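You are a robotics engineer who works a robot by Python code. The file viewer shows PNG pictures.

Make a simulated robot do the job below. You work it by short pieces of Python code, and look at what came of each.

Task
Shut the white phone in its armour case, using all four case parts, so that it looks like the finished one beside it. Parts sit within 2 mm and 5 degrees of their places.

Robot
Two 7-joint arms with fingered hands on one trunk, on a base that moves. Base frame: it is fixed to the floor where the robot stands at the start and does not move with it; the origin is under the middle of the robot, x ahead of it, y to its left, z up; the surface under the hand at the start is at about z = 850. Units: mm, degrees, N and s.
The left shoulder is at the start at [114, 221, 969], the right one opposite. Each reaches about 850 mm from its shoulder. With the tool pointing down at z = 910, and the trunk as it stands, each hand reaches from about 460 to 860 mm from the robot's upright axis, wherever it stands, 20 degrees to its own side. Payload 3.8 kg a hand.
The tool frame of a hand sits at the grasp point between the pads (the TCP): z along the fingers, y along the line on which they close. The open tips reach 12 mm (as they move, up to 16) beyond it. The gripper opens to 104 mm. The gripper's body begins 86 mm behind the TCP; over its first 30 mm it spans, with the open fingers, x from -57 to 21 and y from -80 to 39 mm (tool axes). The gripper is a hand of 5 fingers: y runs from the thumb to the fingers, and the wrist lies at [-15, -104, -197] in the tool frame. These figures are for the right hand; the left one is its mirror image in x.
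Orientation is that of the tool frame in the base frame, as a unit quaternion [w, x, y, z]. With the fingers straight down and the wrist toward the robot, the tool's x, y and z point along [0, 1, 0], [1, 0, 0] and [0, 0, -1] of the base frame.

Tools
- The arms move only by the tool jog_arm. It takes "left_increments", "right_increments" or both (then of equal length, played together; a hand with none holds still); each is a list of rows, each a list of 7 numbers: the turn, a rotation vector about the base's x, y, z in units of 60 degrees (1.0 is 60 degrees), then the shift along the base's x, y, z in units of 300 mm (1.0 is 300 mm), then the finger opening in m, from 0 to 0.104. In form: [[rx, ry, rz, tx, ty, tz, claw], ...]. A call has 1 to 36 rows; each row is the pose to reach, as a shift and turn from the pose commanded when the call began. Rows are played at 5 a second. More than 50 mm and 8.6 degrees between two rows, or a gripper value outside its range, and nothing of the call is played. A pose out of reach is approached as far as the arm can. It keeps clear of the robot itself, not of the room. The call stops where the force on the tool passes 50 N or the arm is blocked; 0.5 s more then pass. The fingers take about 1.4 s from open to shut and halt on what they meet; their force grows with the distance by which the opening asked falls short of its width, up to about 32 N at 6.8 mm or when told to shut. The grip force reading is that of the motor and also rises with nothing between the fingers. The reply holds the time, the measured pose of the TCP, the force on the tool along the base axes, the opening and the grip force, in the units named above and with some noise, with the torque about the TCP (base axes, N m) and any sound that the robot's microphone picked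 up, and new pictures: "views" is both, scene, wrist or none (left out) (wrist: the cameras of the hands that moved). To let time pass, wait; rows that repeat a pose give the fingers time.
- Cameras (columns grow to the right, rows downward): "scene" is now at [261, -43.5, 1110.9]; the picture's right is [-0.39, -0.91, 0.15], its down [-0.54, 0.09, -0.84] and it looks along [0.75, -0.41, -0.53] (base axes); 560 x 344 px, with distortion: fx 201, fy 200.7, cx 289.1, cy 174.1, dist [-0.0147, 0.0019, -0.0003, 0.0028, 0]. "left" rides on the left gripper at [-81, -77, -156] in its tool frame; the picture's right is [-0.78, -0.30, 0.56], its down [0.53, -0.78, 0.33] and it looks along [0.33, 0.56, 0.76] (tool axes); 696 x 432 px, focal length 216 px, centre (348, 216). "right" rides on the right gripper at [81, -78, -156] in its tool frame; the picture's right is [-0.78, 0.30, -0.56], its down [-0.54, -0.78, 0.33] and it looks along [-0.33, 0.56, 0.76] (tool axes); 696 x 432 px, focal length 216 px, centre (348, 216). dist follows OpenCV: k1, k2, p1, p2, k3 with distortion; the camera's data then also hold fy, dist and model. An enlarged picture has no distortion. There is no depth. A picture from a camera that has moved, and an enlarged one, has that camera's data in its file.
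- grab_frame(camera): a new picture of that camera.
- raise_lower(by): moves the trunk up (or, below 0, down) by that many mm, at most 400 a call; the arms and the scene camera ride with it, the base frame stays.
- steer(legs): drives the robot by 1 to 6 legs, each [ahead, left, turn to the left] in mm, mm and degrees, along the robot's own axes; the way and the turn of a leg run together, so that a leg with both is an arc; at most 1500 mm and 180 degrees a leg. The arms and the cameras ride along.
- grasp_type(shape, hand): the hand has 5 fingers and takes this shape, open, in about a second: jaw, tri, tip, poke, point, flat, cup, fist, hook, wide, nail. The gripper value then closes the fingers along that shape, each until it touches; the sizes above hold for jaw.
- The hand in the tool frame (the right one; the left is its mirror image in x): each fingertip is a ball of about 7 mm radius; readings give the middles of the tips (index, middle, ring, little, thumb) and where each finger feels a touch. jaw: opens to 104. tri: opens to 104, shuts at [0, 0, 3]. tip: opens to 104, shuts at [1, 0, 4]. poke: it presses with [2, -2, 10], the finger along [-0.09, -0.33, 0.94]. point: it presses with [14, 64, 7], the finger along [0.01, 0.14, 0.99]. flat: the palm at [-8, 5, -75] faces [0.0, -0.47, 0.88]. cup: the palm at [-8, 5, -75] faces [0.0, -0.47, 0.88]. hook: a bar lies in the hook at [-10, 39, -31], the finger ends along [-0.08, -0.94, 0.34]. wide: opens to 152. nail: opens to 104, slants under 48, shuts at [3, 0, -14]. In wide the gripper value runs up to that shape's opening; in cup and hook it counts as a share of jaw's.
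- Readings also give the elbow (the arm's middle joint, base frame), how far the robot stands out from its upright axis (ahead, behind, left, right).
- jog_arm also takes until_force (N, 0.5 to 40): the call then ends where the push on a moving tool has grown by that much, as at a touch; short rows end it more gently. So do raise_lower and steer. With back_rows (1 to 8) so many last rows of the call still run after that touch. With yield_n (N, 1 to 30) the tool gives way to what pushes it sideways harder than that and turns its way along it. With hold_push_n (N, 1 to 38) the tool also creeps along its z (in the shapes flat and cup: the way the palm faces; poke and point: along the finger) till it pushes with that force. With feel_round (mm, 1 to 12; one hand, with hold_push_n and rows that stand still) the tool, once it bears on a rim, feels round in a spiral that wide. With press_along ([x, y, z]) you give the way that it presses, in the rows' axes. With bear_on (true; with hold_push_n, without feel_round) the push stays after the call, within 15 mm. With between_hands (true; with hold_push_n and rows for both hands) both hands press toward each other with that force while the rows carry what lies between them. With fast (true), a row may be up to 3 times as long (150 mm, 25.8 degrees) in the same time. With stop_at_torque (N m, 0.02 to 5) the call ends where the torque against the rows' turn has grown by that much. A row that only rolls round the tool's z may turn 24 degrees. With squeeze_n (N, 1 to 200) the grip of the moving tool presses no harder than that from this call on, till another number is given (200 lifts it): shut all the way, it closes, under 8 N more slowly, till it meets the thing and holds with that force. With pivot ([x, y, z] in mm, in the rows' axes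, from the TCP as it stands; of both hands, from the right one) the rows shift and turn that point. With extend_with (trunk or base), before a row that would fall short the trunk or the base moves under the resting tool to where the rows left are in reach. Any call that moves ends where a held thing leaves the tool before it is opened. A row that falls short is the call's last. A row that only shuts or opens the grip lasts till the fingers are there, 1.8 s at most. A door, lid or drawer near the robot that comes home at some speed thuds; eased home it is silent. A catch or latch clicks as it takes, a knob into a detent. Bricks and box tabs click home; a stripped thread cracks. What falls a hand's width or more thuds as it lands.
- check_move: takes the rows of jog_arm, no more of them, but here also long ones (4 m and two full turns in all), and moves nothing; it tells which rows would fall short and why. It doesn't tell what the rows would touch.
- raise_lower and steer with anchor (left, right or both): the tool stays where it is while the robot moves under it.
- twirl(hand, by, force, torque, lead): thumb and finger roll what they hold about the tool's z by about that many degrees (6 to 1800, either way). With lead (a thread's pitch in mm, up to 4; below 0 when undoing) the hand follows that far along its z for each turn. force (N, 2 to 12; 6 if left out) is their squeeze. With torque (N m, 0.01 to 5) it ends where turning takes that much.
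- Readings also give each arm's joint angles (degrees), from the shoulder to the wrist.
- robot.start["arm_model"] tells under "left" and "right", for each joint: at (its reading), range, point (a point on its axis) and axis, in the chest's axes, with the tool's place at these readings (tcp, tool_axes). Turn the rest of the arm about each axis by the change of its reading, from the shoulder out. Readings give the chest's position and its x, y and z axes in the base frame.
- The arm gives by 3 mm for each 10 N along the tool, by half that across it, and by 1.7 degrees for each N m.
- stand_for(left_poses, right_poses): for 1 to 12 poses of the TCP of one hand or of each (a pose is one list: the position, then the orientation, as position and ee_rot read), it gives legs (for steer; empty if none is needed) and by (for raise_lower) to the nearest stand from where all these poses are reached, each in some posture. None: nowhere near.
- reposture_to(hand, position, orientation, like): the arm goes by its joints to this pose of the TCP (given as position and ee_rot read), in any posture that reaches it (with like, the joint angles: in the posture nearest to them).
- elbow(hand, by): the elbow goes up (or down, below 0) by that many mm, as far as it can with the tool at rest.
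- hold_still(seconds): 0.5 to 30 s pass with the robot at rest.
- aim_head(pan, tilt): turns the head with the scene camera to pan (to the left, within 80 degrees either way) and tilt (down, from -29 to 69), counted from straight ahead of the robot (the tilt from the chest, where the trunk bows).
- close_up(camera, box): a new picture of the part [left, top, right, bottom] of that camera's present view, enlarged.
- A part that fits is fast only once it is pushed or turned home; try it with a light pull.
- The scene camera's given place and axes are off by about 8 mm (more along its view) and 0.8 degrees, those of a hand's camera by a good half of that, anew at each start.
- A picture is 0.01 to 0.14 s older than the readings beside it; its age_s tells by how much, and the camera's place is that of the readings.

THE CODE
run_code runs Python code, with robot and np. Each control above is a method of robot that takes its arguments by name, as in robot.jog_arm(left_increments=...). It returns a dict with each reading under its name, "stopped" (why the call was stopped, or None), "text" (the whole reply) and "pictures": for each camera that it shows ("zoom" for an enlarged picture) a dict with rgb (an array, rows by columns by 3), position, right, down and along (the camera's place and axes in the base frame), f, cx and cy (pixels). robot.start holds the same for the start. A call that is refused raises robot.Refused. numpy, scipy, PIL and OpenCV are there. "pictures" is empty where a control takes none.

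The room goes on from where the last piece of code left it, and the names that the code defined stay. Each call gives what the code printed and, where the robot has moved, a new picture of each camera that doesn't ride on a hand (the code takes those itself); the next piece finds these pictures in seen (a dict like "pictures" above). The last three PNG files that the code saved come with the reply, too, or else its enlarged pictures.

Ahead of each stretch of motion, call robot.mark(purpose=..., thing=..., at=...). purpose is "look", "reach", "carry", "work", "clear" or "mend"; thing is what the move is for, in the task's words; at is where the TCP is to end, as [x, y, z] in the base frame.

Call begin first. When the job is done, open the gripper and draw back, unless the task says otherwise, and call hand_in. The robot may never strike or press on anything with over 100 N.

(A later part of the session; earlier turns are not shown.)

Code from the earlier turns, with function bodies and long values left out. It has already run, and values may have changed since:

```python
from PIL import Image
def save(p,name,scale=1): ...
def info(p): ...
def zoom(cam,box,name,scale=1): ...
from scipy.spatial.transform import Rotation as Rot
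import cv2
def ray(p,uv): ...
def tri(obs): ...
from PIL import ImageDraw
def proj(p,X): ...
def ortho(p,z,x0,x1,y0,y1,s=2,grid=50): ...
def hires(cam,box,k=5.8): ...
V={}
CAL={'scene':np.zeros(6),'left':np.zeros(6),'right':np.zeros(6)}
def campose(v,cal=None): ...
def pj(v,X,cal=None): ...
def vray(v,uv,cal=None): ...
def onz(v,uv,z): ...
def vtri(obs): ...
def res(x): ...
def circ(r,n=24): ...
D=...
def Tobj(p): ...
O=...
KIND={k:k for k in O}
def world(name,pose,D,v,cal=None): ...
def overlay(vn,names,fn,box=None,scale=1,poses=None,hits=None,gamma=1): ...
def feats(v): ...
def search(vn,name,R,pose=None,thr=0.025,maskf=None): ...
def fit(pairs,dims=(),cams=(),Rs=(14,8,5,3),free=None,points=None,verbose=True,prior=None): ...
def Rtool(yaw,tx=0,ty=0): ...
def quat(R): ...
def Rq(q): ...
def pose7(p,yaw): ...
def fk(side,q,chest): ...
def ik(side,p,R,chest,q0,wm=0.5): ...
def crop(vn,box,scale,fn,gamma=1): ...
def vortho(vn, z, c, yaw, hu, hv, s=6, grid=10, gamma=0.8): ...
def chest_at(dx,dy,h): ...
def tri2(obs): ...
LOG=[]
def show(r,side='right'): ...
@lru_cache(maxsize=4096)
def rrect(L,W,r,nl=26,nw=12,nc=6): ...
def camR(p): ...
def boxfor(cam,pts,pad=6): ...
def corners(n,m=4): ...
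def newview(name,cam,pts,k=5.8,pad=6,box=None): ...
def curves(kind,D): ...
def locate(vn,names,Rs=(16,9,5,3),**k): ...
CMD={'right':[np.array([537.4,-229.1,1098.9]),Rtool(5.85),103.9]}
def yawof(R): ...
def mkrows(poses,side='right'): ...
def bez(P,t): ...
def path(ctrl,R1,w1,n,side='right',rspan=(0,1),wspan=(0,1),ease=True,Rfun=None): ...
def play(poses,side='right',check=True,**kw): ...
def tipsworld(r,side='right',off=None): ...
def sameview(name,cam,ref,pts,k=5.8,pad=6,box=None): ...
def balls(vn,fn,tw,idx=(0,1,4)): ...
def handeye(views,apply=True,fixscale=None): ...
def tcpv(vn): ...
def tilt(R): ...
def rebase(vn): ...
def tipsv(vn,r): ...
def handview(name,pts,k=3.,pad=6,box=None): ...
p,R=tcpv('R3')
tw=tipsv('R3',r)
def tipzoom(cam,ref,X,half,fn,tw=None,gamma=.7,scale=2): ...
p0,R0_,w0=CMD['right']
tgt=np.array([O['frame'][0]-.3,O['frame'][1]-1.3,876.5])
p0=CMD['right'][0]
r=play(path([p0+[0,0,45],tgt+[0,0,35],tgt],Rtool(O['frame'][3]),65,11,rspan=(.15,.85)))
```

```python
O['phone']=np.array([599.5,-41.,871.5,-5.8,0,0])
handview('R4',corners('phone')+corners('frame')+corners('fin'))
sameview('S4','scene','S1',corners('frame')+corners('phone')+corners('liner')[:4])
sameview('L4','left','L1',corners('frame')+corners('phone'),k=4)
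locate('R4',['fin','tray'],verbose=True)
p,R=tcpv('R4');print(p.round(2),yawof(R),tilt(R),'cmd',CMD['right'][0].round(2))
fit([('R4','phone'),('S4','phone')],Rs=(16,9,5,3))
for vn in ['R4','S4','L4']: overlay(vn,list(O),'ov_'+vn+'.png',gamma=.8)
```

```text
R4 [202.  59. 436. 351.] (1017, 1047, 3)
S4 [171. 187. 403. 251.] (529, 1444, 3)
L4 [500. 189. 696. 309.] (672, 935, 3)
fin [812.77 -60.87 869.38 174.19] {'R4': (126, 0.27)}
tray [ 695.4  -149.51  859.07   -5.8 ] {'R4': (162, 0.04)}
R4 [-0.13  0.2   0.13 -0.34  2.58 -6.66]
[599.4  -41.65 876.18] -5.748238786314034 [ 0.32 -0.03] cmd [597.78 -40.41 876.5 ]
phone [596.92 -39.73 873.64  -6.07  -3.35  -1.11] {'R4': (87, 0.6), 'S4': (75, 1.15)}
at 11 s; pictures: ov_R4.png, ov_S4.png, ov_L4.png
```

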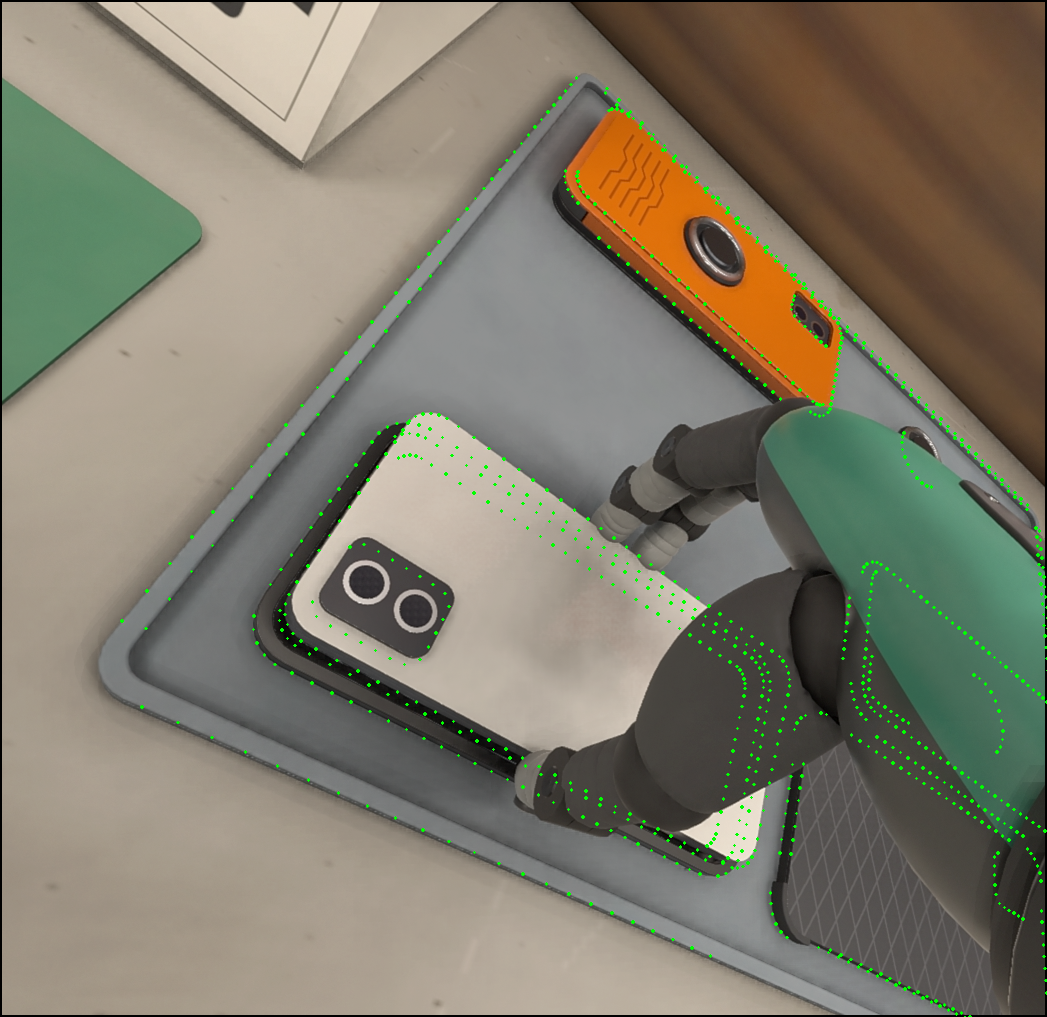

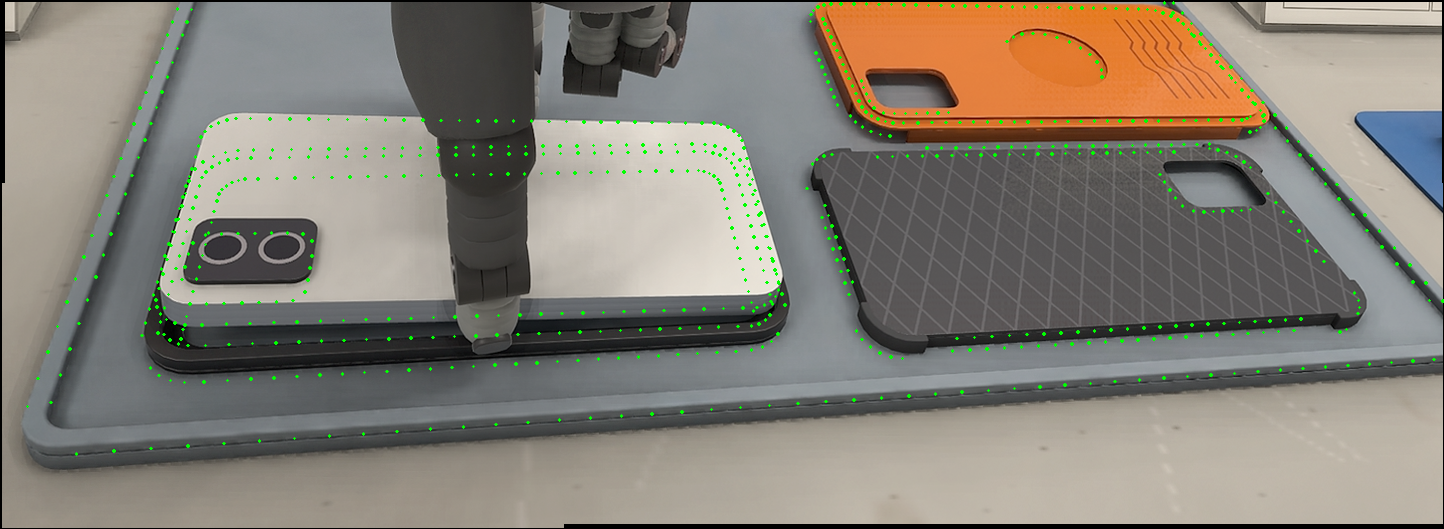

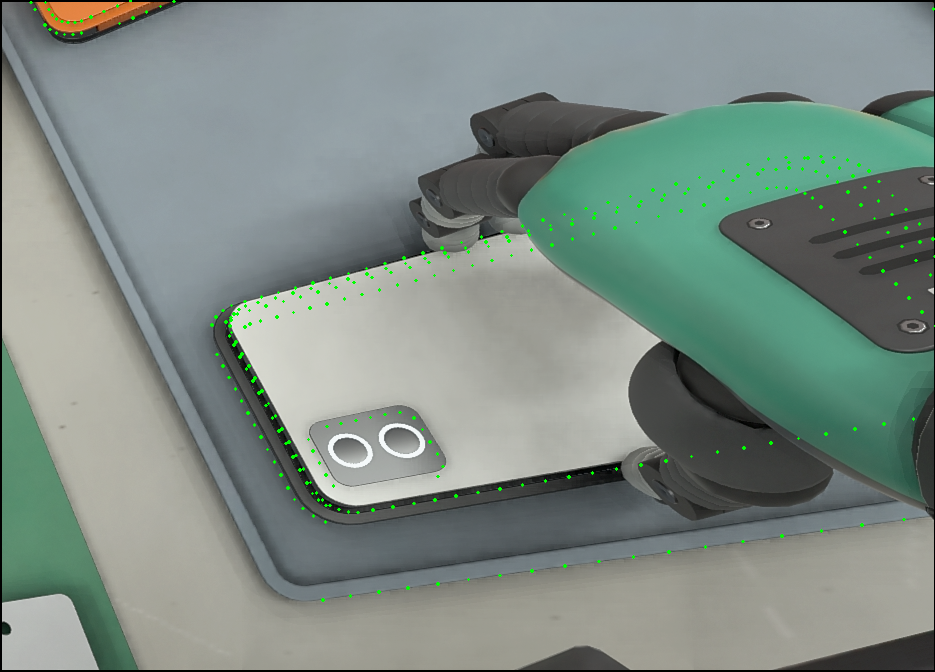

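```python
print(V['S4']['position'],V['S1']['position'],V['L4']['position'],V['L1']['position'],r['chest position'])
def handmask(vn,p,R,tips,grow=0):
    v=V[vn];m=np.ones(v['rgb'].shape[:2],np.uint8);o,Rc=campose(v);T=np.array(tips,float)
    caps=[(T[0],[8,T[0][1]+8,-30],11),([8,T[0][1]+8,-30],[8,35,-75],13),(T[1],[-10,T[1][1]+10,-30],11),([-10,T[1][1]+10,-30],[-10,40,-75],13),
          (T[4],[0,T[4][1]-2,-25],12),([0,T[4][1]-2,-25],[0,-45,-62],15),([0,-45,-62],[-2,-50,-105],21),(T[2],[-25,35,-55],16),(T[3],[-40,30,-60],16),
          ([-5,20,-85],[-5,-55,-135],27),([-35,15,-85],[-30,-55,-135],27),([-15,-55,-135],[-15,-104,-197],42)]
    for a,b,rad in caps:
        for t in np.linspace(0,1,14):
            c=p+R@(np.array(a,float)*(1-t)+np.array(b,float)*t);e=c-o;dist=np.linalg.norm(e);e/=dist
            if e@Rc[:,2]<.25 or dist<rad*1.5: continue
            A=np.cross(e,[0,0,1]);A/=np.linalg.norm(A);B=np.cross(e,A);an=np.arange(16)/16*2*np.pi
            X=c+(rad+grow)*(np.outer(np.cos(an),A)+np.outer(np.sin(an),B))
            if ((X-o)@Rc[:,2]).min()<5: continue
            cv2.fillPoly(m,[np.clip(pj(v,X),-1e4,1e4).astype(np.int32)],0)
    v['mask']=m.astype(bool)
HIDE={}   # object -> objects that may cover it
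_search0=search
def topoly(vn,n):
    t,R=Tobj(O[n]);k=KIND[n]
    L,W,h,rr={'phone':(D['pL'],D['pW'],D['pt'],9),'liner':(D['nbL'],D['nbW'],D['nh'],12),'shell':(D['sL'],D['sW'],D['sh'],13),'ring':(39,39,6,19.4)}[k]
    P=rrect(L,W,rr)[0];X=np.vstack([np.c_[P,np.zeros(len(P))],np.c_[P,np.full(len(P),-h)]])@R.T+t
    return cv2.convexHull(pj(V[vn],X).astype(np.float32))
def search(vn,name,R,pose=None,**k):
    out=_search0(vn,name,R,pose,**k)
    for h in HIDE.get(name,[]):
        poly=topoly(vn,h);o2=[]
        for idx,q,n in out:
            ok=np.array([cv2.pointPolygonTest(poly,(float(a),float(b)),True)<-2.5 for a,b in q],bool);o2.append((idx[ok],q[ok],n[ok]))
        out=o2
    return out
HIDE['frame']=['phone']
O['phone']=np.array([599.5,-41.,872.5,-5.8,0,0])
for vn in ['R4','S4','L4']: handmask(vn,p,R,r['right_fingertips'])
locate('S4',['liner','shell','tray','frame']);locate('L4',['tray','frame','fin']);locate('R4',['fin','tray','frame','liner'],Rs=(5,3))
fit([(v,'phone') for v in ['R4','S4','L4']],Rs=(12,8,5,3))
for vn in ['R4','S4','L4']: overlay(vn,['phone','tray'],'ov_'+vn+'.png',gamma=.8)
```

```text
[ 348.9   -6.7 1109.2] [ 348.1   -7.  1111.2] [ 562.1   91.4 1280.7] [ 562.4   89.9 1280.1] [161.1, 17.1, 981.9]
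frame [598.08 -39.11 860.73  -5.79] {'S4': (49, 0.24)}
liner [ 572.84 -226.16  861.12  174.2 ] {'S4': (123, 0.24)}
shell [ 660.63 -258.47  863.8    -5.82] {'S4': (132, 0.25)}
tray [ 695.4  -149.51  859.07   -5.8 ] {'S4': (132, 0.24)}
S4 [-0.54 -0.87  0.13 -4.19  1.55  9.44]
fin [812.77 -60.87 869.38 174.19] {'L4': (19, 0.47)}
frame [598.08 -39.11 860.73  -5.79] {'L4': (20, 0.03)}
tray [ 695.4  -149.51  859.07   -5.8 ] {'L4': (10, 0.05)}
L4 [ 0.05 -0.12 -0.01 -2.41  3.28  1.27]
fin [812.77 -60.87 869.38 174.19] {'R4': (111, 0.27)}
frame [598.08 -39.11 860.73  -5.79] {'R4': (34, 0.02)}
liner [ 572.84 -226.16  861.12  174.2 ] {'R4': (21, 0.01)}
tray [ 695.4  -149.51  859.07   -5.8 ] {'R4': (120, 0.22)}
R4 [-0.1   0.21  0.15 -0.51  2.7  -6.55]
phone [ 5.9879e+02 -3.9970e+01  8.7263e+02 -5.8800e+00  5.8000e-01 -2.0500e+00] {'R4': (68, 0.22), 'S4': (108, 0.23), 'L4': (65, 0.29)}
at 11 s; pictures: ov_R4.png, ov_S4.png, ov_L4.png
```

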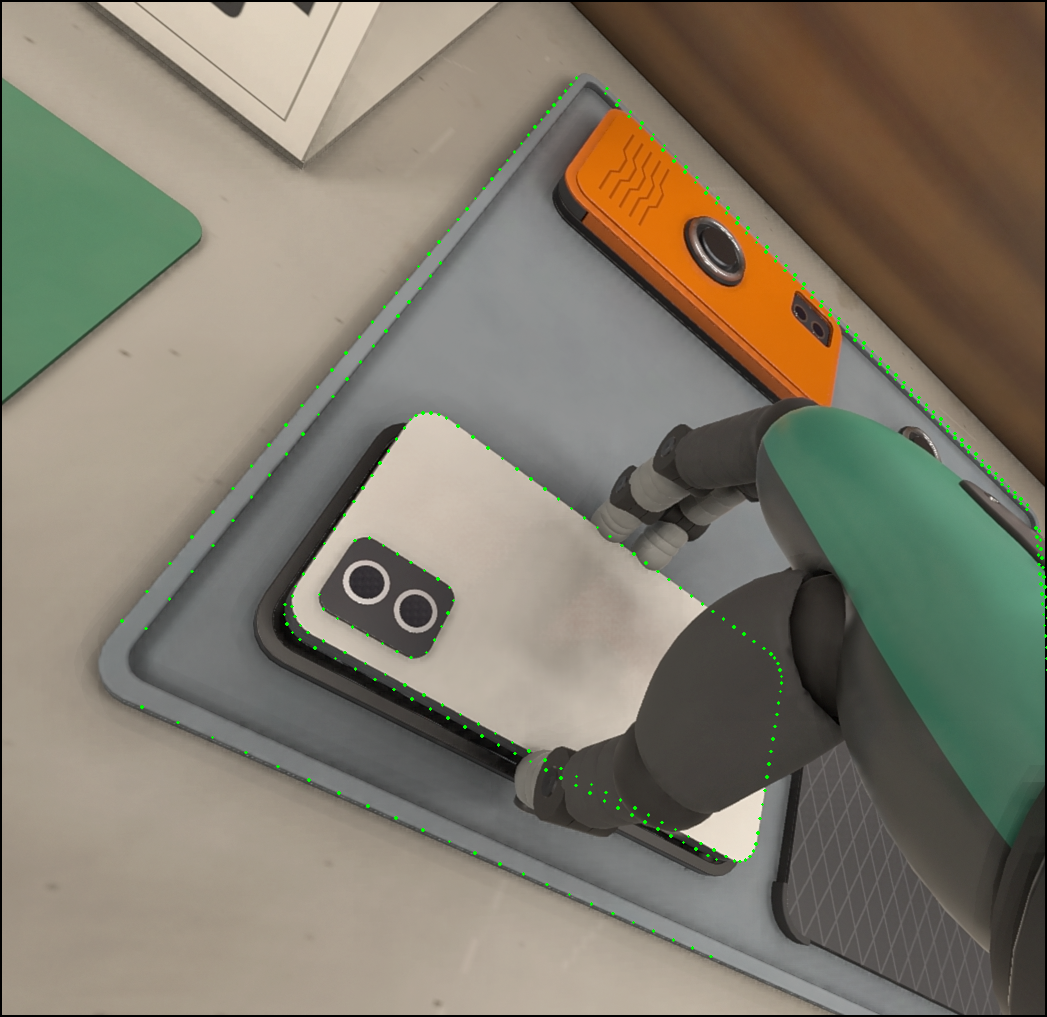

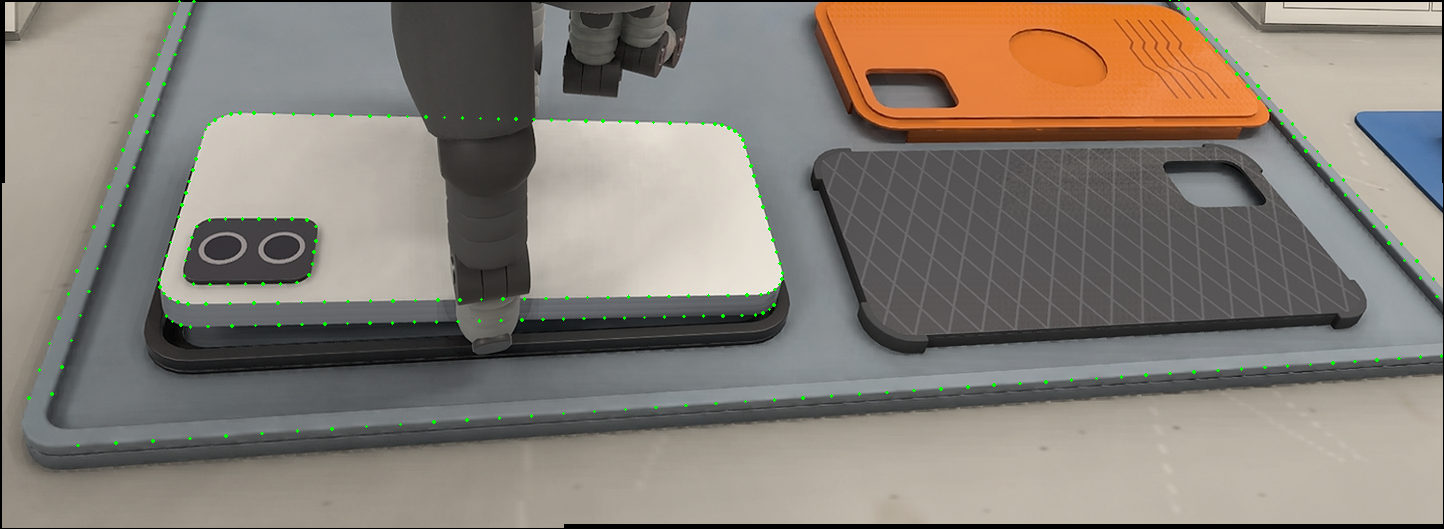

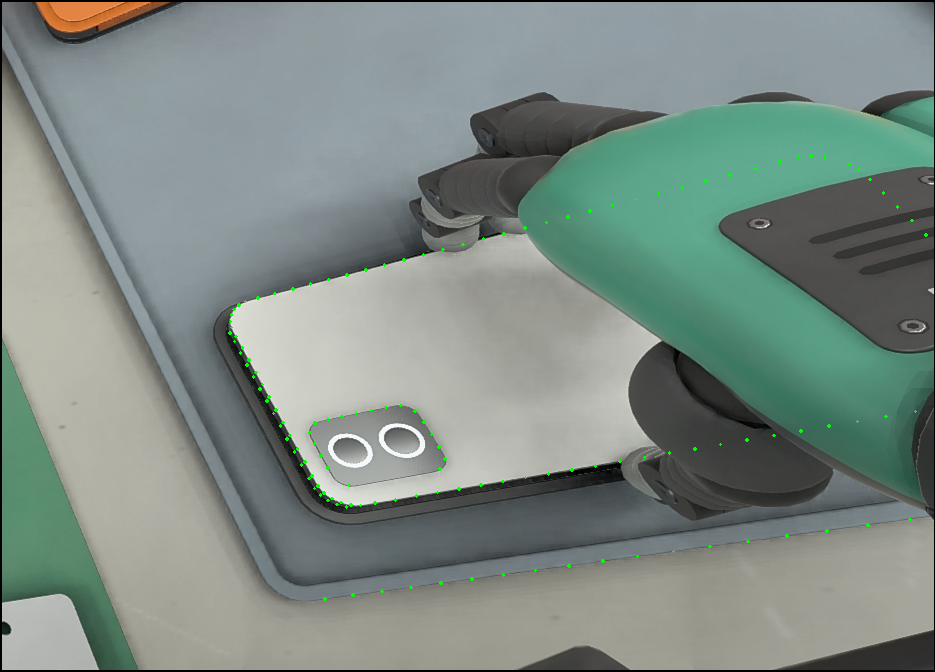

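```python
np.set_printoptions(suppress=True)
def correct(name,goal,n=3,w=None,**kw):
    # move the hand so that the held part goes from its measured pose to goal
    t,R=Tobj(O[name]);tg,Rg=Tobj(goal);dR=Rg@R.T;p0,R0,w0=CMD['right']
    p1=tg+dR@(TCPV-t)+(p0-TCPV)
    print('move',(p1-p0).round(2),np.degrees(Rot.from_matrix(dR).as_rotvec()).round(2))
    r=play(path([p1],dR@R0,w0 if w is None else w,n),**kw)
    O[name]=np.array(list(goal)+[0,0][:6-len(goal)],float)
    return r
TCPV,_=tcpv('R4')
r=correct('phone',[*O['frame'][:2],O['frame'][2]+1.3+D['pt'],O['frame'][3]])
NV=[4]
def look(held,static,around,left=True,r=None,ov=True,extra=(),Rs=(10,6,3)):
    global TCPV
    NV[0]+=1;k=NV[0];r=r or LOG[-1];vs=['R%d'%k,'S%d'%k]+(['L%d'%k] if left else [])
    pts=sum([corners(n) for n in around],[])
    handview(vs[0],pts+corners('fin')+list(extra));newview(vs[1],'scene',pts+sum([corners(n) for n in static if n not in('tray','fin')],[])+list(extra),pad=14)
    if left: newview(vs[2],'left',pts+corners('fin'),k=3.5,pad=15)
    p,R=tcpv(vs[0])
    for vn in vs: handmask(vn,p,R,r['right_fingertips'],1)
    for vn in vs: locate(vn,static,Rs=(10,6,3),verbose=False)
    print({vn:(CAL[vn]-CAL[V[vn]['mount']]).round(2).tolist() for vn in vs})
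    TCPV,R=tcpv(vs[0]);print('tcp',TCPV.round(2),round(yawof(R),2),tilt(R),'cmd',CMD['right'][0].round(2),round(yawof(CMD['right'][1]),2),tilt(CMD['right'][1]))
    for h in held: fit([(v,h) for v in vs],Rs=Rs)
    if ov:
        for vn in vs[:2]: overlay(vn,held,'ov_'+vn[0]+'.png',gamma=.8)
    return vs
vs=look(['phone'],['fin','tray','frame','liner','shell'],['frame','phone'])
print(O['frame'])
```

```text
move [-0.73  0.98 -2.56] [-2.1  -0.37  0.09]
t 12.4 stopped None pos [600.1, -40.3, 874.4] q [0.015, 0.738, 0.674, -0.01] F [0.8, 0.0, -1.6] T [-0.04, 0.02, 0.01] w 73.1 gf 14.1
 tips [[9.3, 42.0, 4.1], [-9.2, 42.7, 3.8], [-24.6, -5.7, -65.6], [-37.0, -5.1, -69.9], [-0.3, -40.9, 4.3]] joints [-23.8, 138.2, 65.7, 126.9, 82.2, -79.6, 92.9]
  ['right_touch: [[9.3, 38.5, 3.6], [-9.4, 37.7, 3.7], -, -, [0.4, -35.6, 3.8]]', "right joints allow a turn about the tool's z of: [30.0, -160.0]"]
R5 [206.  61. 436. 353.] (1017, 1041, 3)
S5 [162. 160. 411. 259.] (633, 1637, 3)
L5 [440.  77. 696. 318.] (993, 1021, 3)
{'R5': [-0.1, 0.07, -0.04, 0.58, -0.15, 0.31], 'S5': [0.05, 0.02, 0.0, -0.57, 0.29, 0.22], 'L5': [0.03, -0.07, -0.01, -0.96, 0.0, 0.16]}
tcp [599.24 -39.98 873.39] -5.26 [-0.56 -2.11] cmd [597.05 -39.43 873.94] -5.69 [-0.57 -2.05]
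phone [598.67 -38.61 869.97  -5.05  -0.18  -0.05] {'R5': (76, 0.2), 'S5': (110, 0.22), 'L5': (79, 0.32)}
[598.07991318 -39.10961322 860.73126557  -5.7921056 ]
at 12 s; pictures: scene, ov_R.png, ov_S.png
```

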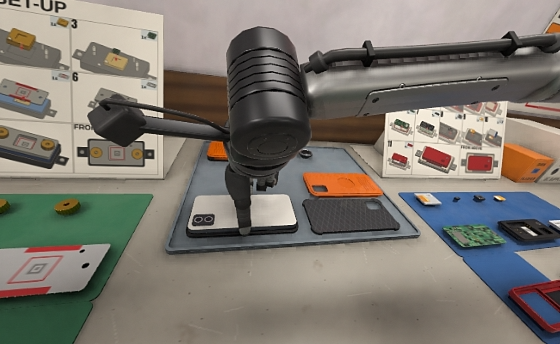

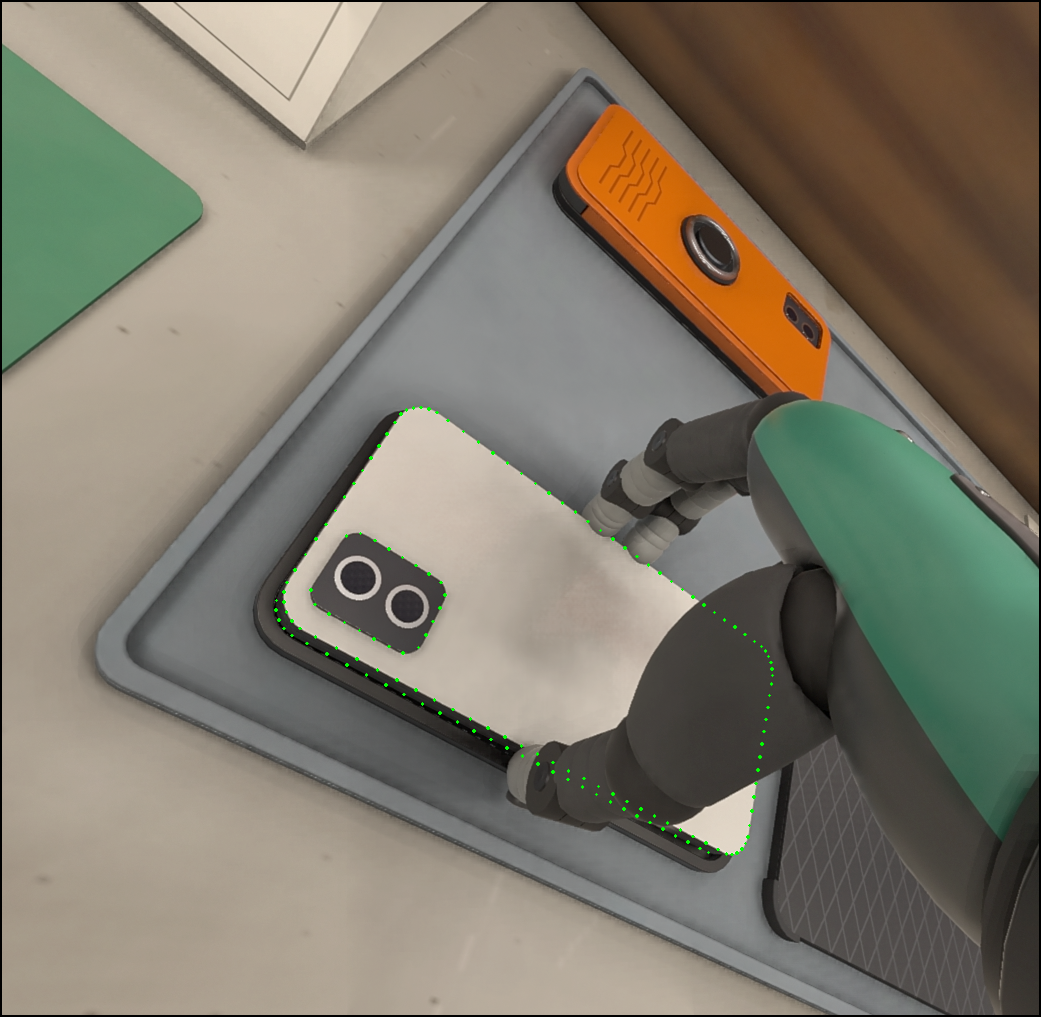

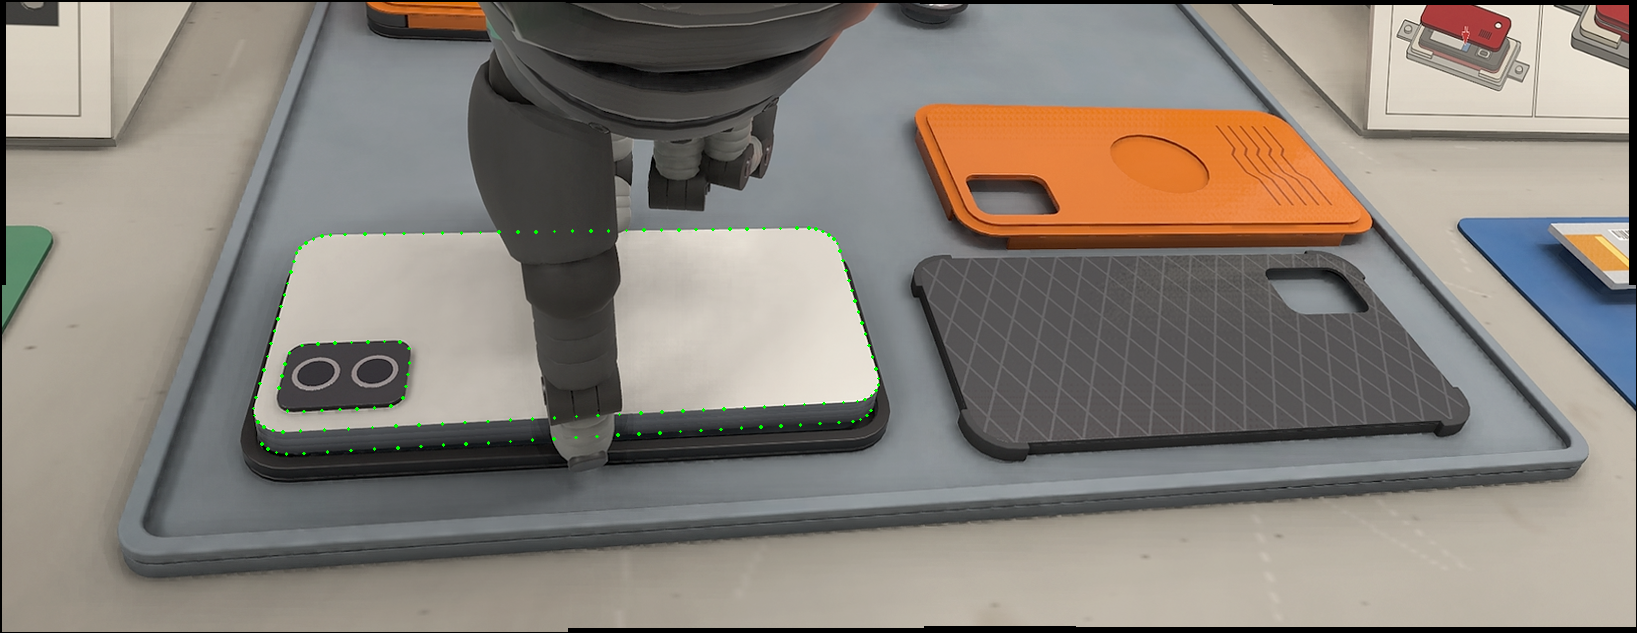

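```python
r=correct('phone',[*O['frame'][:2],O['frame'][2]+.6+D['pt'],O['frame'][3]],n=2)
vs=look(['phone'],['fin','tray','frame','liner','shell'],['frame','phone'],ov=False)
```

```text
move [-0.6  -0.51 -0.67] [-0.03  0.18 -0.74]
t 12.9 stopped None pos [599.9, -39.7, 872.8] q [0.015, 0.743, 0.669, -0.011] F [-0.7, -0.9, -2.2] T [0.01, 0.03, 0.02] w 73.1 gf 13.7
 tips [[9.3, 42.0, 4.1], [-9.2, 42.7, 3.8], [-24.6, -5.7, -65.6], [-37.0, -5.1, -69.9], [-0.3, -40.9, 4.3]] joints [-23.9, 138.6, 65.6, 126.8, 82.3, -79.9, 93.7]
  ['right_touch: [[8.6, 37.9, 3.4], [-9.2, 37.8, 3.8], -, -, [0.7, -36.0, 3.4]]', "right joints allow a turn about the tool's z of: [30.0, -160.0]"]
R6 [205.  59. 435. 352.] (1020, 1041, 3)
S6 [162. 160. 411. 259.] (633, 1638, 3)
L6 [440.  77. 696. 318.] (993, 1021, 3)
{'R6': [-0.04, -0.04, 0.05, 0.11, -0.03, 0.19], 'S6': [0.03, 0.03, 0.0, -0.5, 0.18, 0.16], 'L6': [0.02, -0.07, 0.0, -1.01, -0.11, 0.14]}
tcp [599.5  -39.76 872.74] -5.99 [-0.53 -2.05] cmd [596.46 -39.93 873.27] -6.43 [-0.4 -2.1]
phone [598.97 -38.45 869.22  -5.74  -0.22  -0.14] {'R6': (71, 0.22), 'S6': (108, 0.23), 'L6': (80, 0.34)}
at 13 s; pictures: scene, 219_zoom.png, 220_zoom.png, 221_zoom.png
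```

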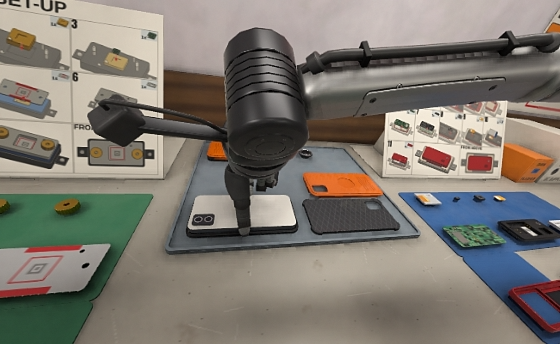

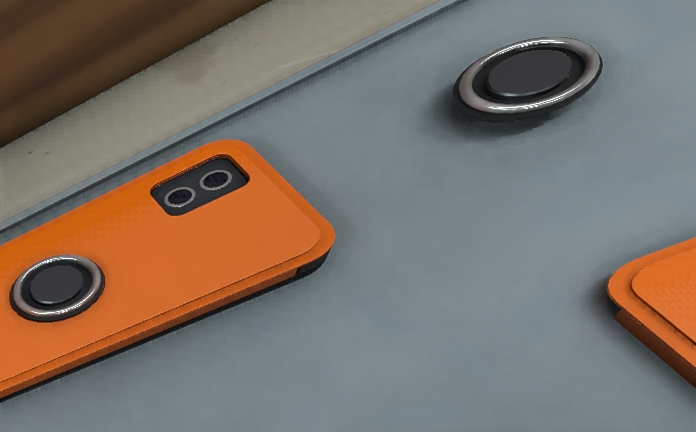

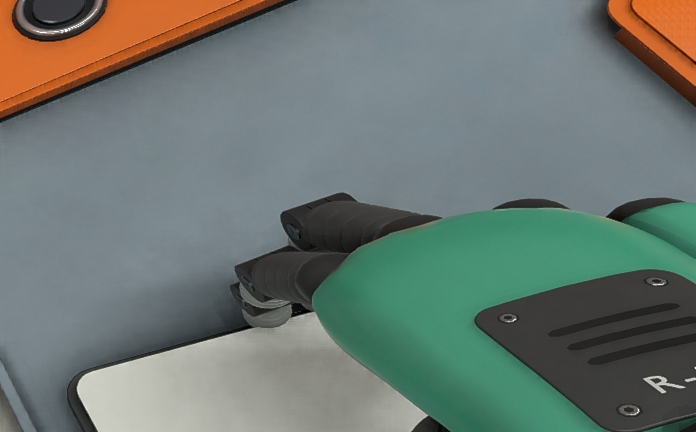

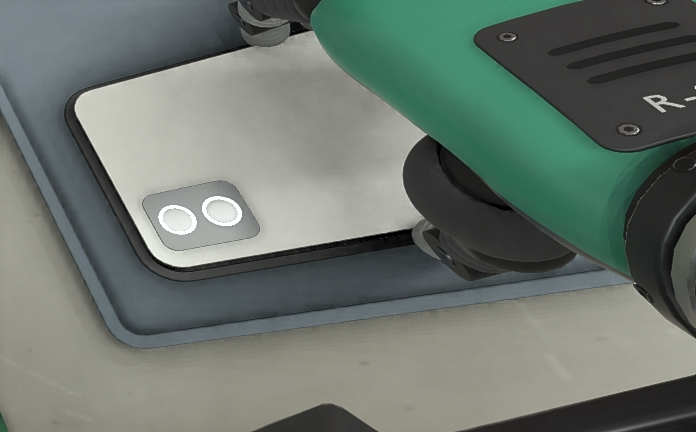

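```python
r=correct('phone',[*O['frame'][:2],O['frame'][2]+.3+D['pt'],O['frame'][3],-.22,-.14],n=2)
vs=look(['phone'],['fin','tray','frame','liner','shell'],['frame','phone'],ov=False)
Image.new('RGB',(8,8)).save('x.png')
```

```text
move [-0.89 -0.66 -0.22] [ 0.    0.   -0.05]
t 13.5 stopped None pos [597.4, -41.1, 870.6] q [0.015, 0.743, 0.669, -0.011] F [0.2, -0.4, -2.2] T [0.02, -0.03, 0.0] w 73.1 gf 14.8
 tips [[9.3, 42.0, 4.1], [-9.2, 42.7, 3.8], [-24.6, -5.7, -65.6], [-37.0, -5.1, -69.9], [-0.3, -40.9, 4.3]] joints [-23.9, 138.5, 65.6, 127.1, 82.1, -79.9, 94.0]
  ['right_touch: [[8.9, 38.7, 4.2], [-8.9, 38.1, 3.8], -, -, [-0.5, -35.5, 3.5]]', "right joints allow a turn about the tool's z of: [30.0, -160.0]"]
R7 [204.  57. 436. 352.] (1023, 1044, 3)
S7 [162. 160. 411. 259.] (633, 1638, 3)
L7 [440.  76. 696. 318.] (993, 1021, 3)
{'R7': [-0.07, 0.0, 0.07, -0.44, 0.19, -0.66], 'S7': [0.03, 0.02, 0.0, -0.5, 0.19, 0.18], 'L7': [0.03, -0.08, -0.01, -0.8, -0.05, 0.03]}
tcp [598.25 -39.98 871.34] -5.97 [-0.51 -2.1 ] cmd [595.56 -40.59 873.05] -6.48 [-0.4 -2.1]
phone [597.68 -38.68 867.93  -5.7   -0.16  -0.07] {'R7': (84, 0.25), 'S7': (122, 0.22), 'L7': (80, 0.25)}
at 14 s; pictures: scene, x.png
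```

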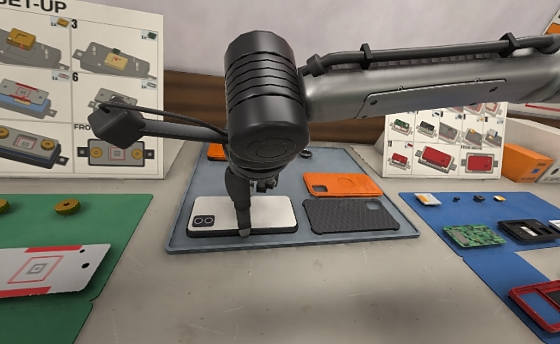

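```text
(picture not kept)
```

```python
p0,R0_,w0=CMD['right']
r=play([(p0+np.array([.2,-.25,0])*min(k,2)/2+[0,0,-.6*k],R0_,w0) for k in range(1,7)],until_force=2.5)
vs=look(['phone','frame'],['fin','tray','liner','shell'],['frame','phone'],ov=True,Rs=(8,5,3))
```

```text
t 15.0 stopped stopped in row 5 (right hand): the force on the tool changed by as much as was asked; the commanded pose now lies on the row's line, as far along as the tool got pos [597.7, -41.0, 870.3] q [0.015, 0.743, 0.669, -0.011] F [0.4, 0.2, -0.2] T [-0.01, 0.0, -0.01] w 73.1 gf 14.2
 tips [[9.3, 42.0, 4.1], [-9.2, 42.7, 3.8], [-24.6, -5.7, -65.6], [-37.0, -5.1, -69.9], [-0.3, -40.9, 4.3]] joints [-23.9, 138.6, 65.5, 127.0, 82.1, -79.8, 94.0]
  ['right_touch: [[9.4, 37.5, 4.6], [-9.3, 37.9, 4.2], -, -, [0.1, -35.9, 3.2]]', "right joints allow a turn about the tool's z of: [30.0, -160.0]", "stopped in row 5 (right hand): the force on the tool changed by as much as was asked; the commanded pose now lies on the row's line, as far along as the tool got"]
!! stopped; CMD from reading
R8 [204.  57. 436. 353.] (1023, 1044, 3)
S8 [162. 160. 411. 259.] (632, 1642, 3)
L8 [440.  76. 696. 318.] (993, 1021, 3)
{'R8': [-0.05, -0.01, 0.08, -0.35, 0.33, -0.57], 'S8': [0.05, 0.02, 0.01, -0.47, 0.27, 0.2], 'L8': [0.06, 0.13, 0.05, -2.49, -0.05, 1.22]}
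tcp [598.55 -39.94 870.99] -5.97 [-0.53 -2.09] cmd [597.7 -41.  870.3] -6.48 [-0.4 -2.1]
phone [597.96 -38.61 867.56  -5.65  -0.2   -0.14] {'R8': (85, 0.22), 'S8': (124, 0.23), 'L8': (80, 1.34)}
frame [598.22 -39.09 860.57  -5.78] {'R8': (20, 0.21), 'S8': (60, 0.2), 'L8': (30, 1.31)}
at 15 s; pictures: scene, ov_R.png, ov_S.png
```

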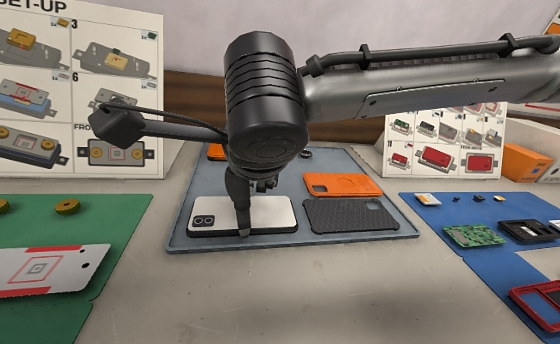

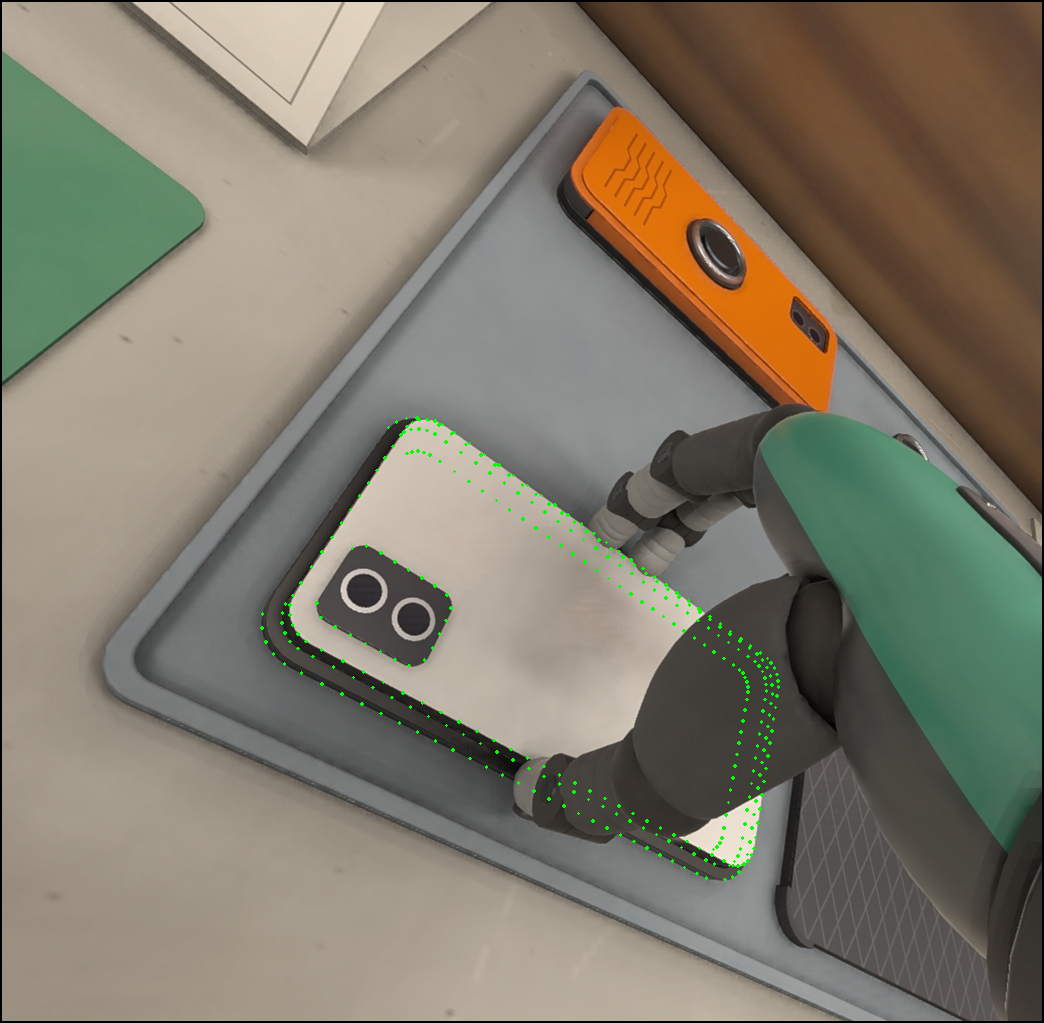

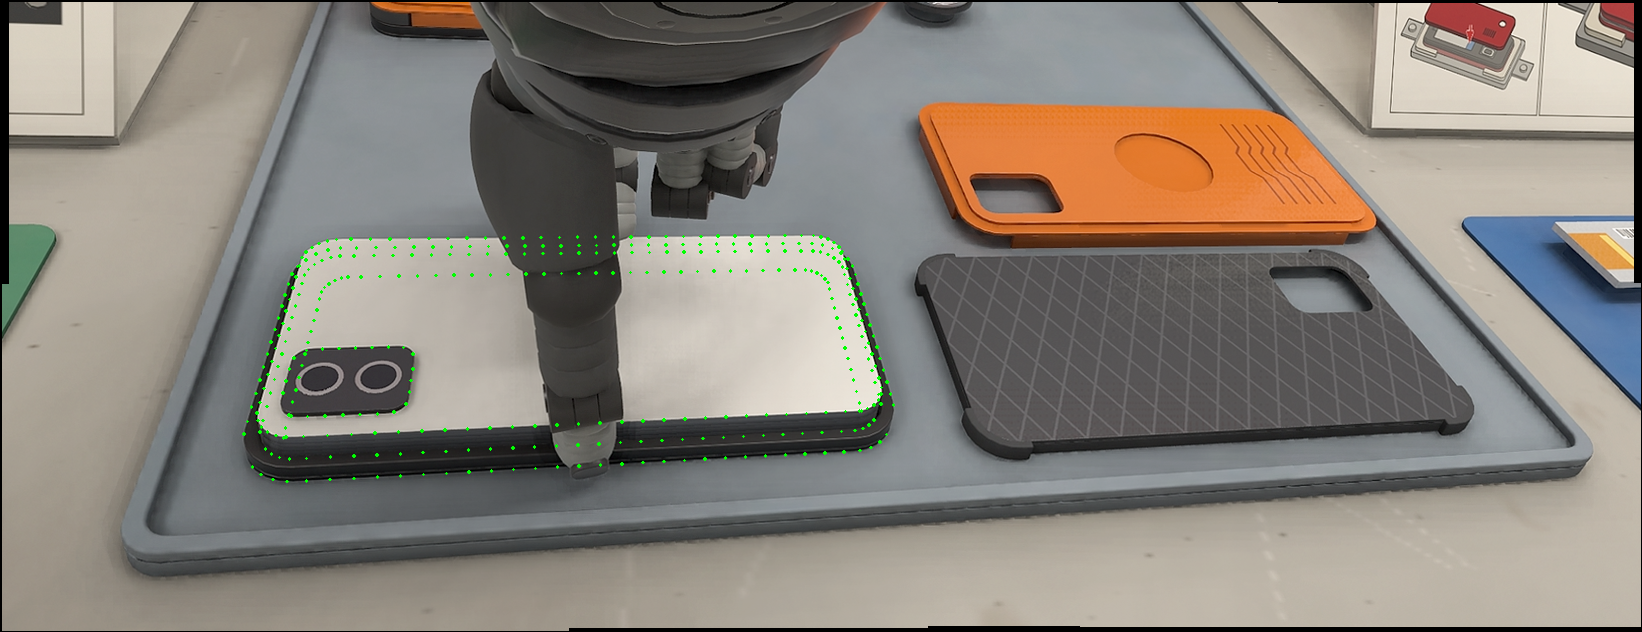

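```python
CMD['right'][0]=TCPV.copy();p0,R0_,w0=CMD['right']
robot.mark(purpose='clear',thing='white phone',at=[598,-40,884])
Rl=Rtool(-6.3,-.4,0)
r=play([(p0+[0,0,.2],R0_,74),(p0+[0,0,.5],R0_,79),(p0+[0,0,1.5],R0_,81),(p0+[0,0,7],Rtool(-6.4,-.4,-1),81),(p0+[0,0,13],Rl,78)])
O['phone'][2]=865.
vs=look(['phone','frame'],['fin','tray','liner','shell'],['frame','phone'],ov=True,Rs=(8,5,3),left=False)
```

```text
t 16.6 stopped None pos [598.7, -40.3, 885.7] q [0.002, 0.742, 0.67, 0.006] F [1.2, 0.1, -0.2] T [-0.02, 0.0, 0.02] w 80.9 gf 0.1
 tips [[8.6, 46.0, 3.9], [-8.9, 45.8, 4.5], [-24.9, -7.3, -56.3], [-35.5, -8.0, -62.3], [0.4, -47.1, 3.3]] joints [-22.7, 136.4, 66.4, 127.1, 83.3, -79.0, 93.0]
  ["right joints allow a turn about the tool's z of: [30.0, -160.0]"]
R9 [203.  67. 431. 350.] (998, 1038, 3)
S9 [162. 160. 411. 259.] (633, 1638, 3)
{'R9': [-0.03, 0.0, 0.02, 0.37, -0.23, -1.08], 'S9': [0.04, 0.03, 0.01, -0.46, 0.22, 0.18]}
tcp [598.86 -40.65 885.06] -5.97 [-0.55  0.36] cmd [598.55 -39.94 883.99] -6.3 [-0.4  0. ]
phone [597.7  -39.28 865.26  -5.71   0.03  -0.07] {'R9': (95, 0.29), 'S9': (135, 0.25)}
frame [598.14 -39.14 860.65  -5.8 ] {'R9': (57, 0.04), 'S9': (64, 0.21)}
at 17 s; pictures: scene, ov_R.png, ov_S.png
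```

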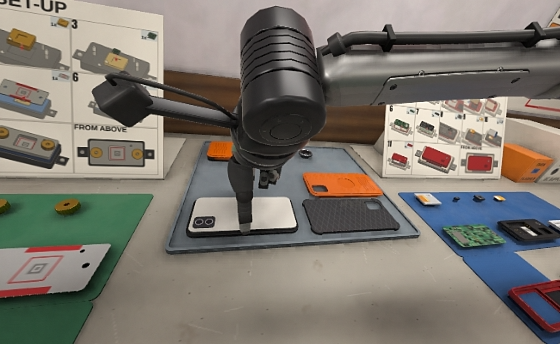

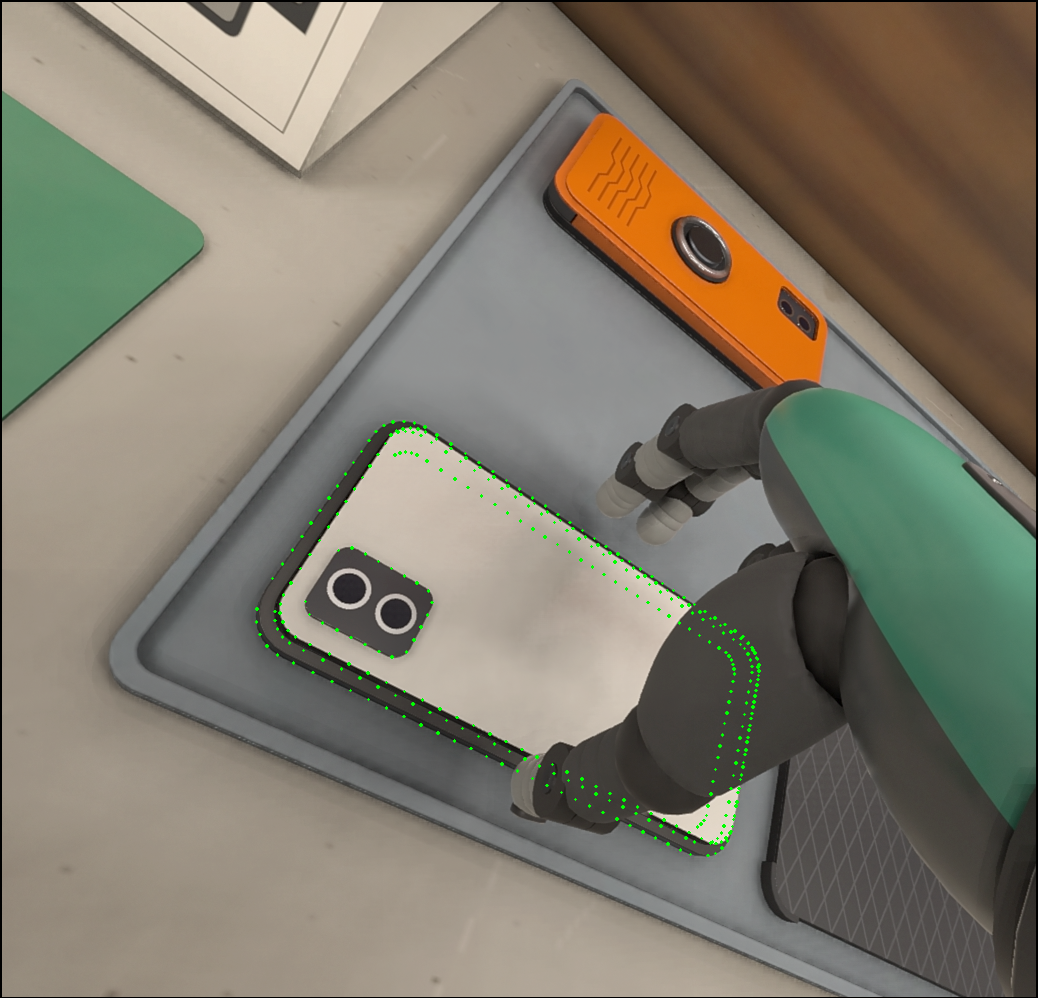

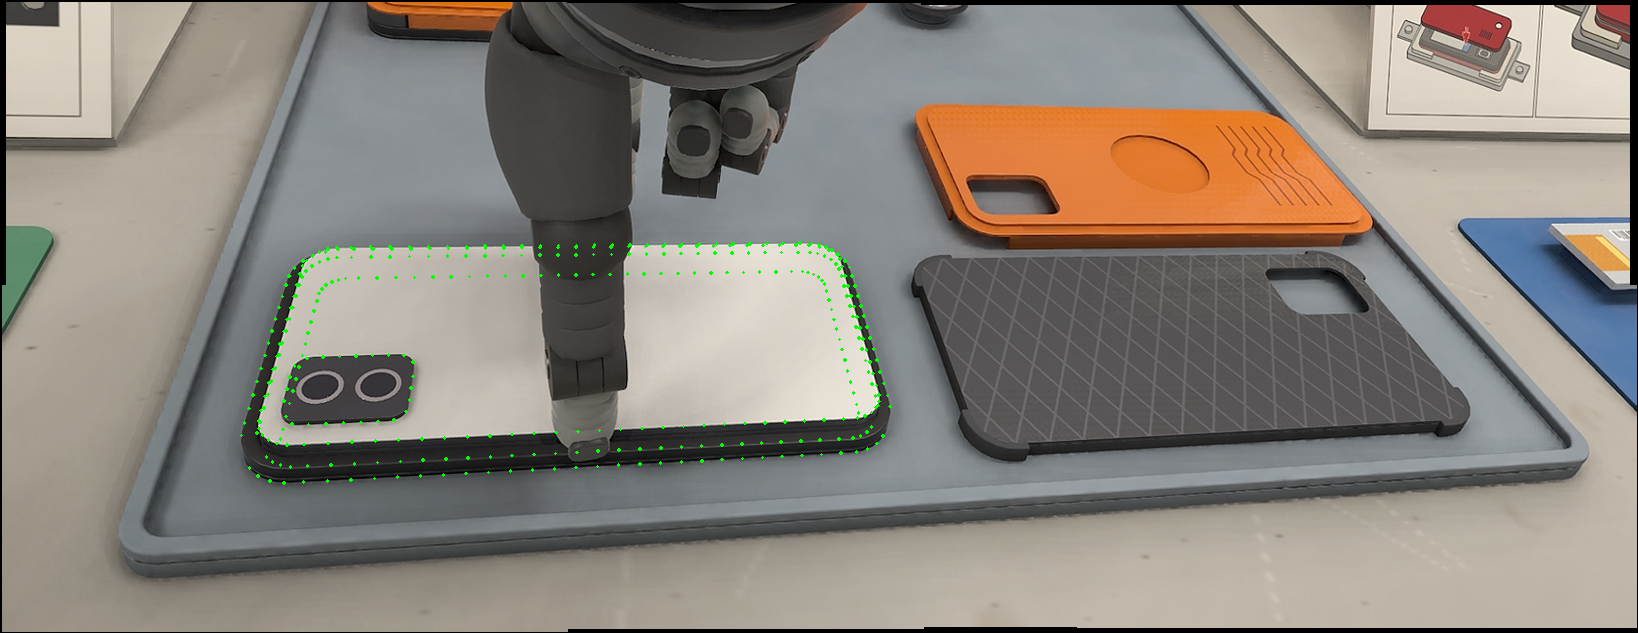

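```python
CMD['right'][0]=TCPV.copy();p0,R0_,w0=CMD['right']
robot.mark(purpose='work',thing='white phone',at=[598,-40,877])
r=play([(p0+[0,0,-1],R0_,66),(p0+[0,0,-2.5],R0_,53),(p0+[0,0,-4.5],R0_,42)])
p0=CMD['right'][0]
r=play([(p0+[0,0,-1.6*k],R0_,42) for k in range(1,10)],until_force=16)
```

```text
t 17.7 stopped None pos [599.6, -39.6, 880.6] q [0.002, 0.743, 0.669, 0.006] F [-0.9, 1.0, -0.5] T [-0.02, -0.02, 0.04] w 46.3 gf 2.1
 tips [[8.8, 27.9, 3.9], [-9.0, 27.1, 4.6], [-24.9, -7.3, -56.3], [-35.5, -8.0, -62.3], [0.2, -32.7, 3.5]] joints [-23.0, 136.8, 66.0, 127.4, 82.8, -78.7, 93.8]
  ["right joints allow a turn about the tool's z of: [30.0, -160.0]"]
t 20.0 stopped stopped in row 9 (right hand): the force on the tool changed by as much as was asked; the commanded pose now lies on the row's line, as far along as the tool got pos [597.4, -40.9, 877.7] q [-0.001, 0.744, 0.668, 0.005] F [0.5, -0.1, 2.9] T [-0.01, 0.03, 0.01] w 41.2 gf 0.0
 tips [[8.8, 27.9, 3.9], [-8.7, 27.8, 3.8], [-25.1, -7.1, -55.2], [-35.5, -8.0, -62.3], [-0.2, -29.2, 3.5]] joints [-23.0, 136.6, 65.4, 127.6, 82.6, -78.3, 93.9]
  ['right_touch: [-, [-12.9, 27.3, 12.1], -, -, [3.9, -32.9, 12.1]]', "right joints allow a turn about the tool's z of: [30.0, -160.0]", "stopped in row 9 (right hand): the force on the tool changed by as much as was asked; the commanded pose now lies on the row's line, as far along as the tool got"]
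!! stopped; CMD from reading
at 20 s; pictures: scene
```

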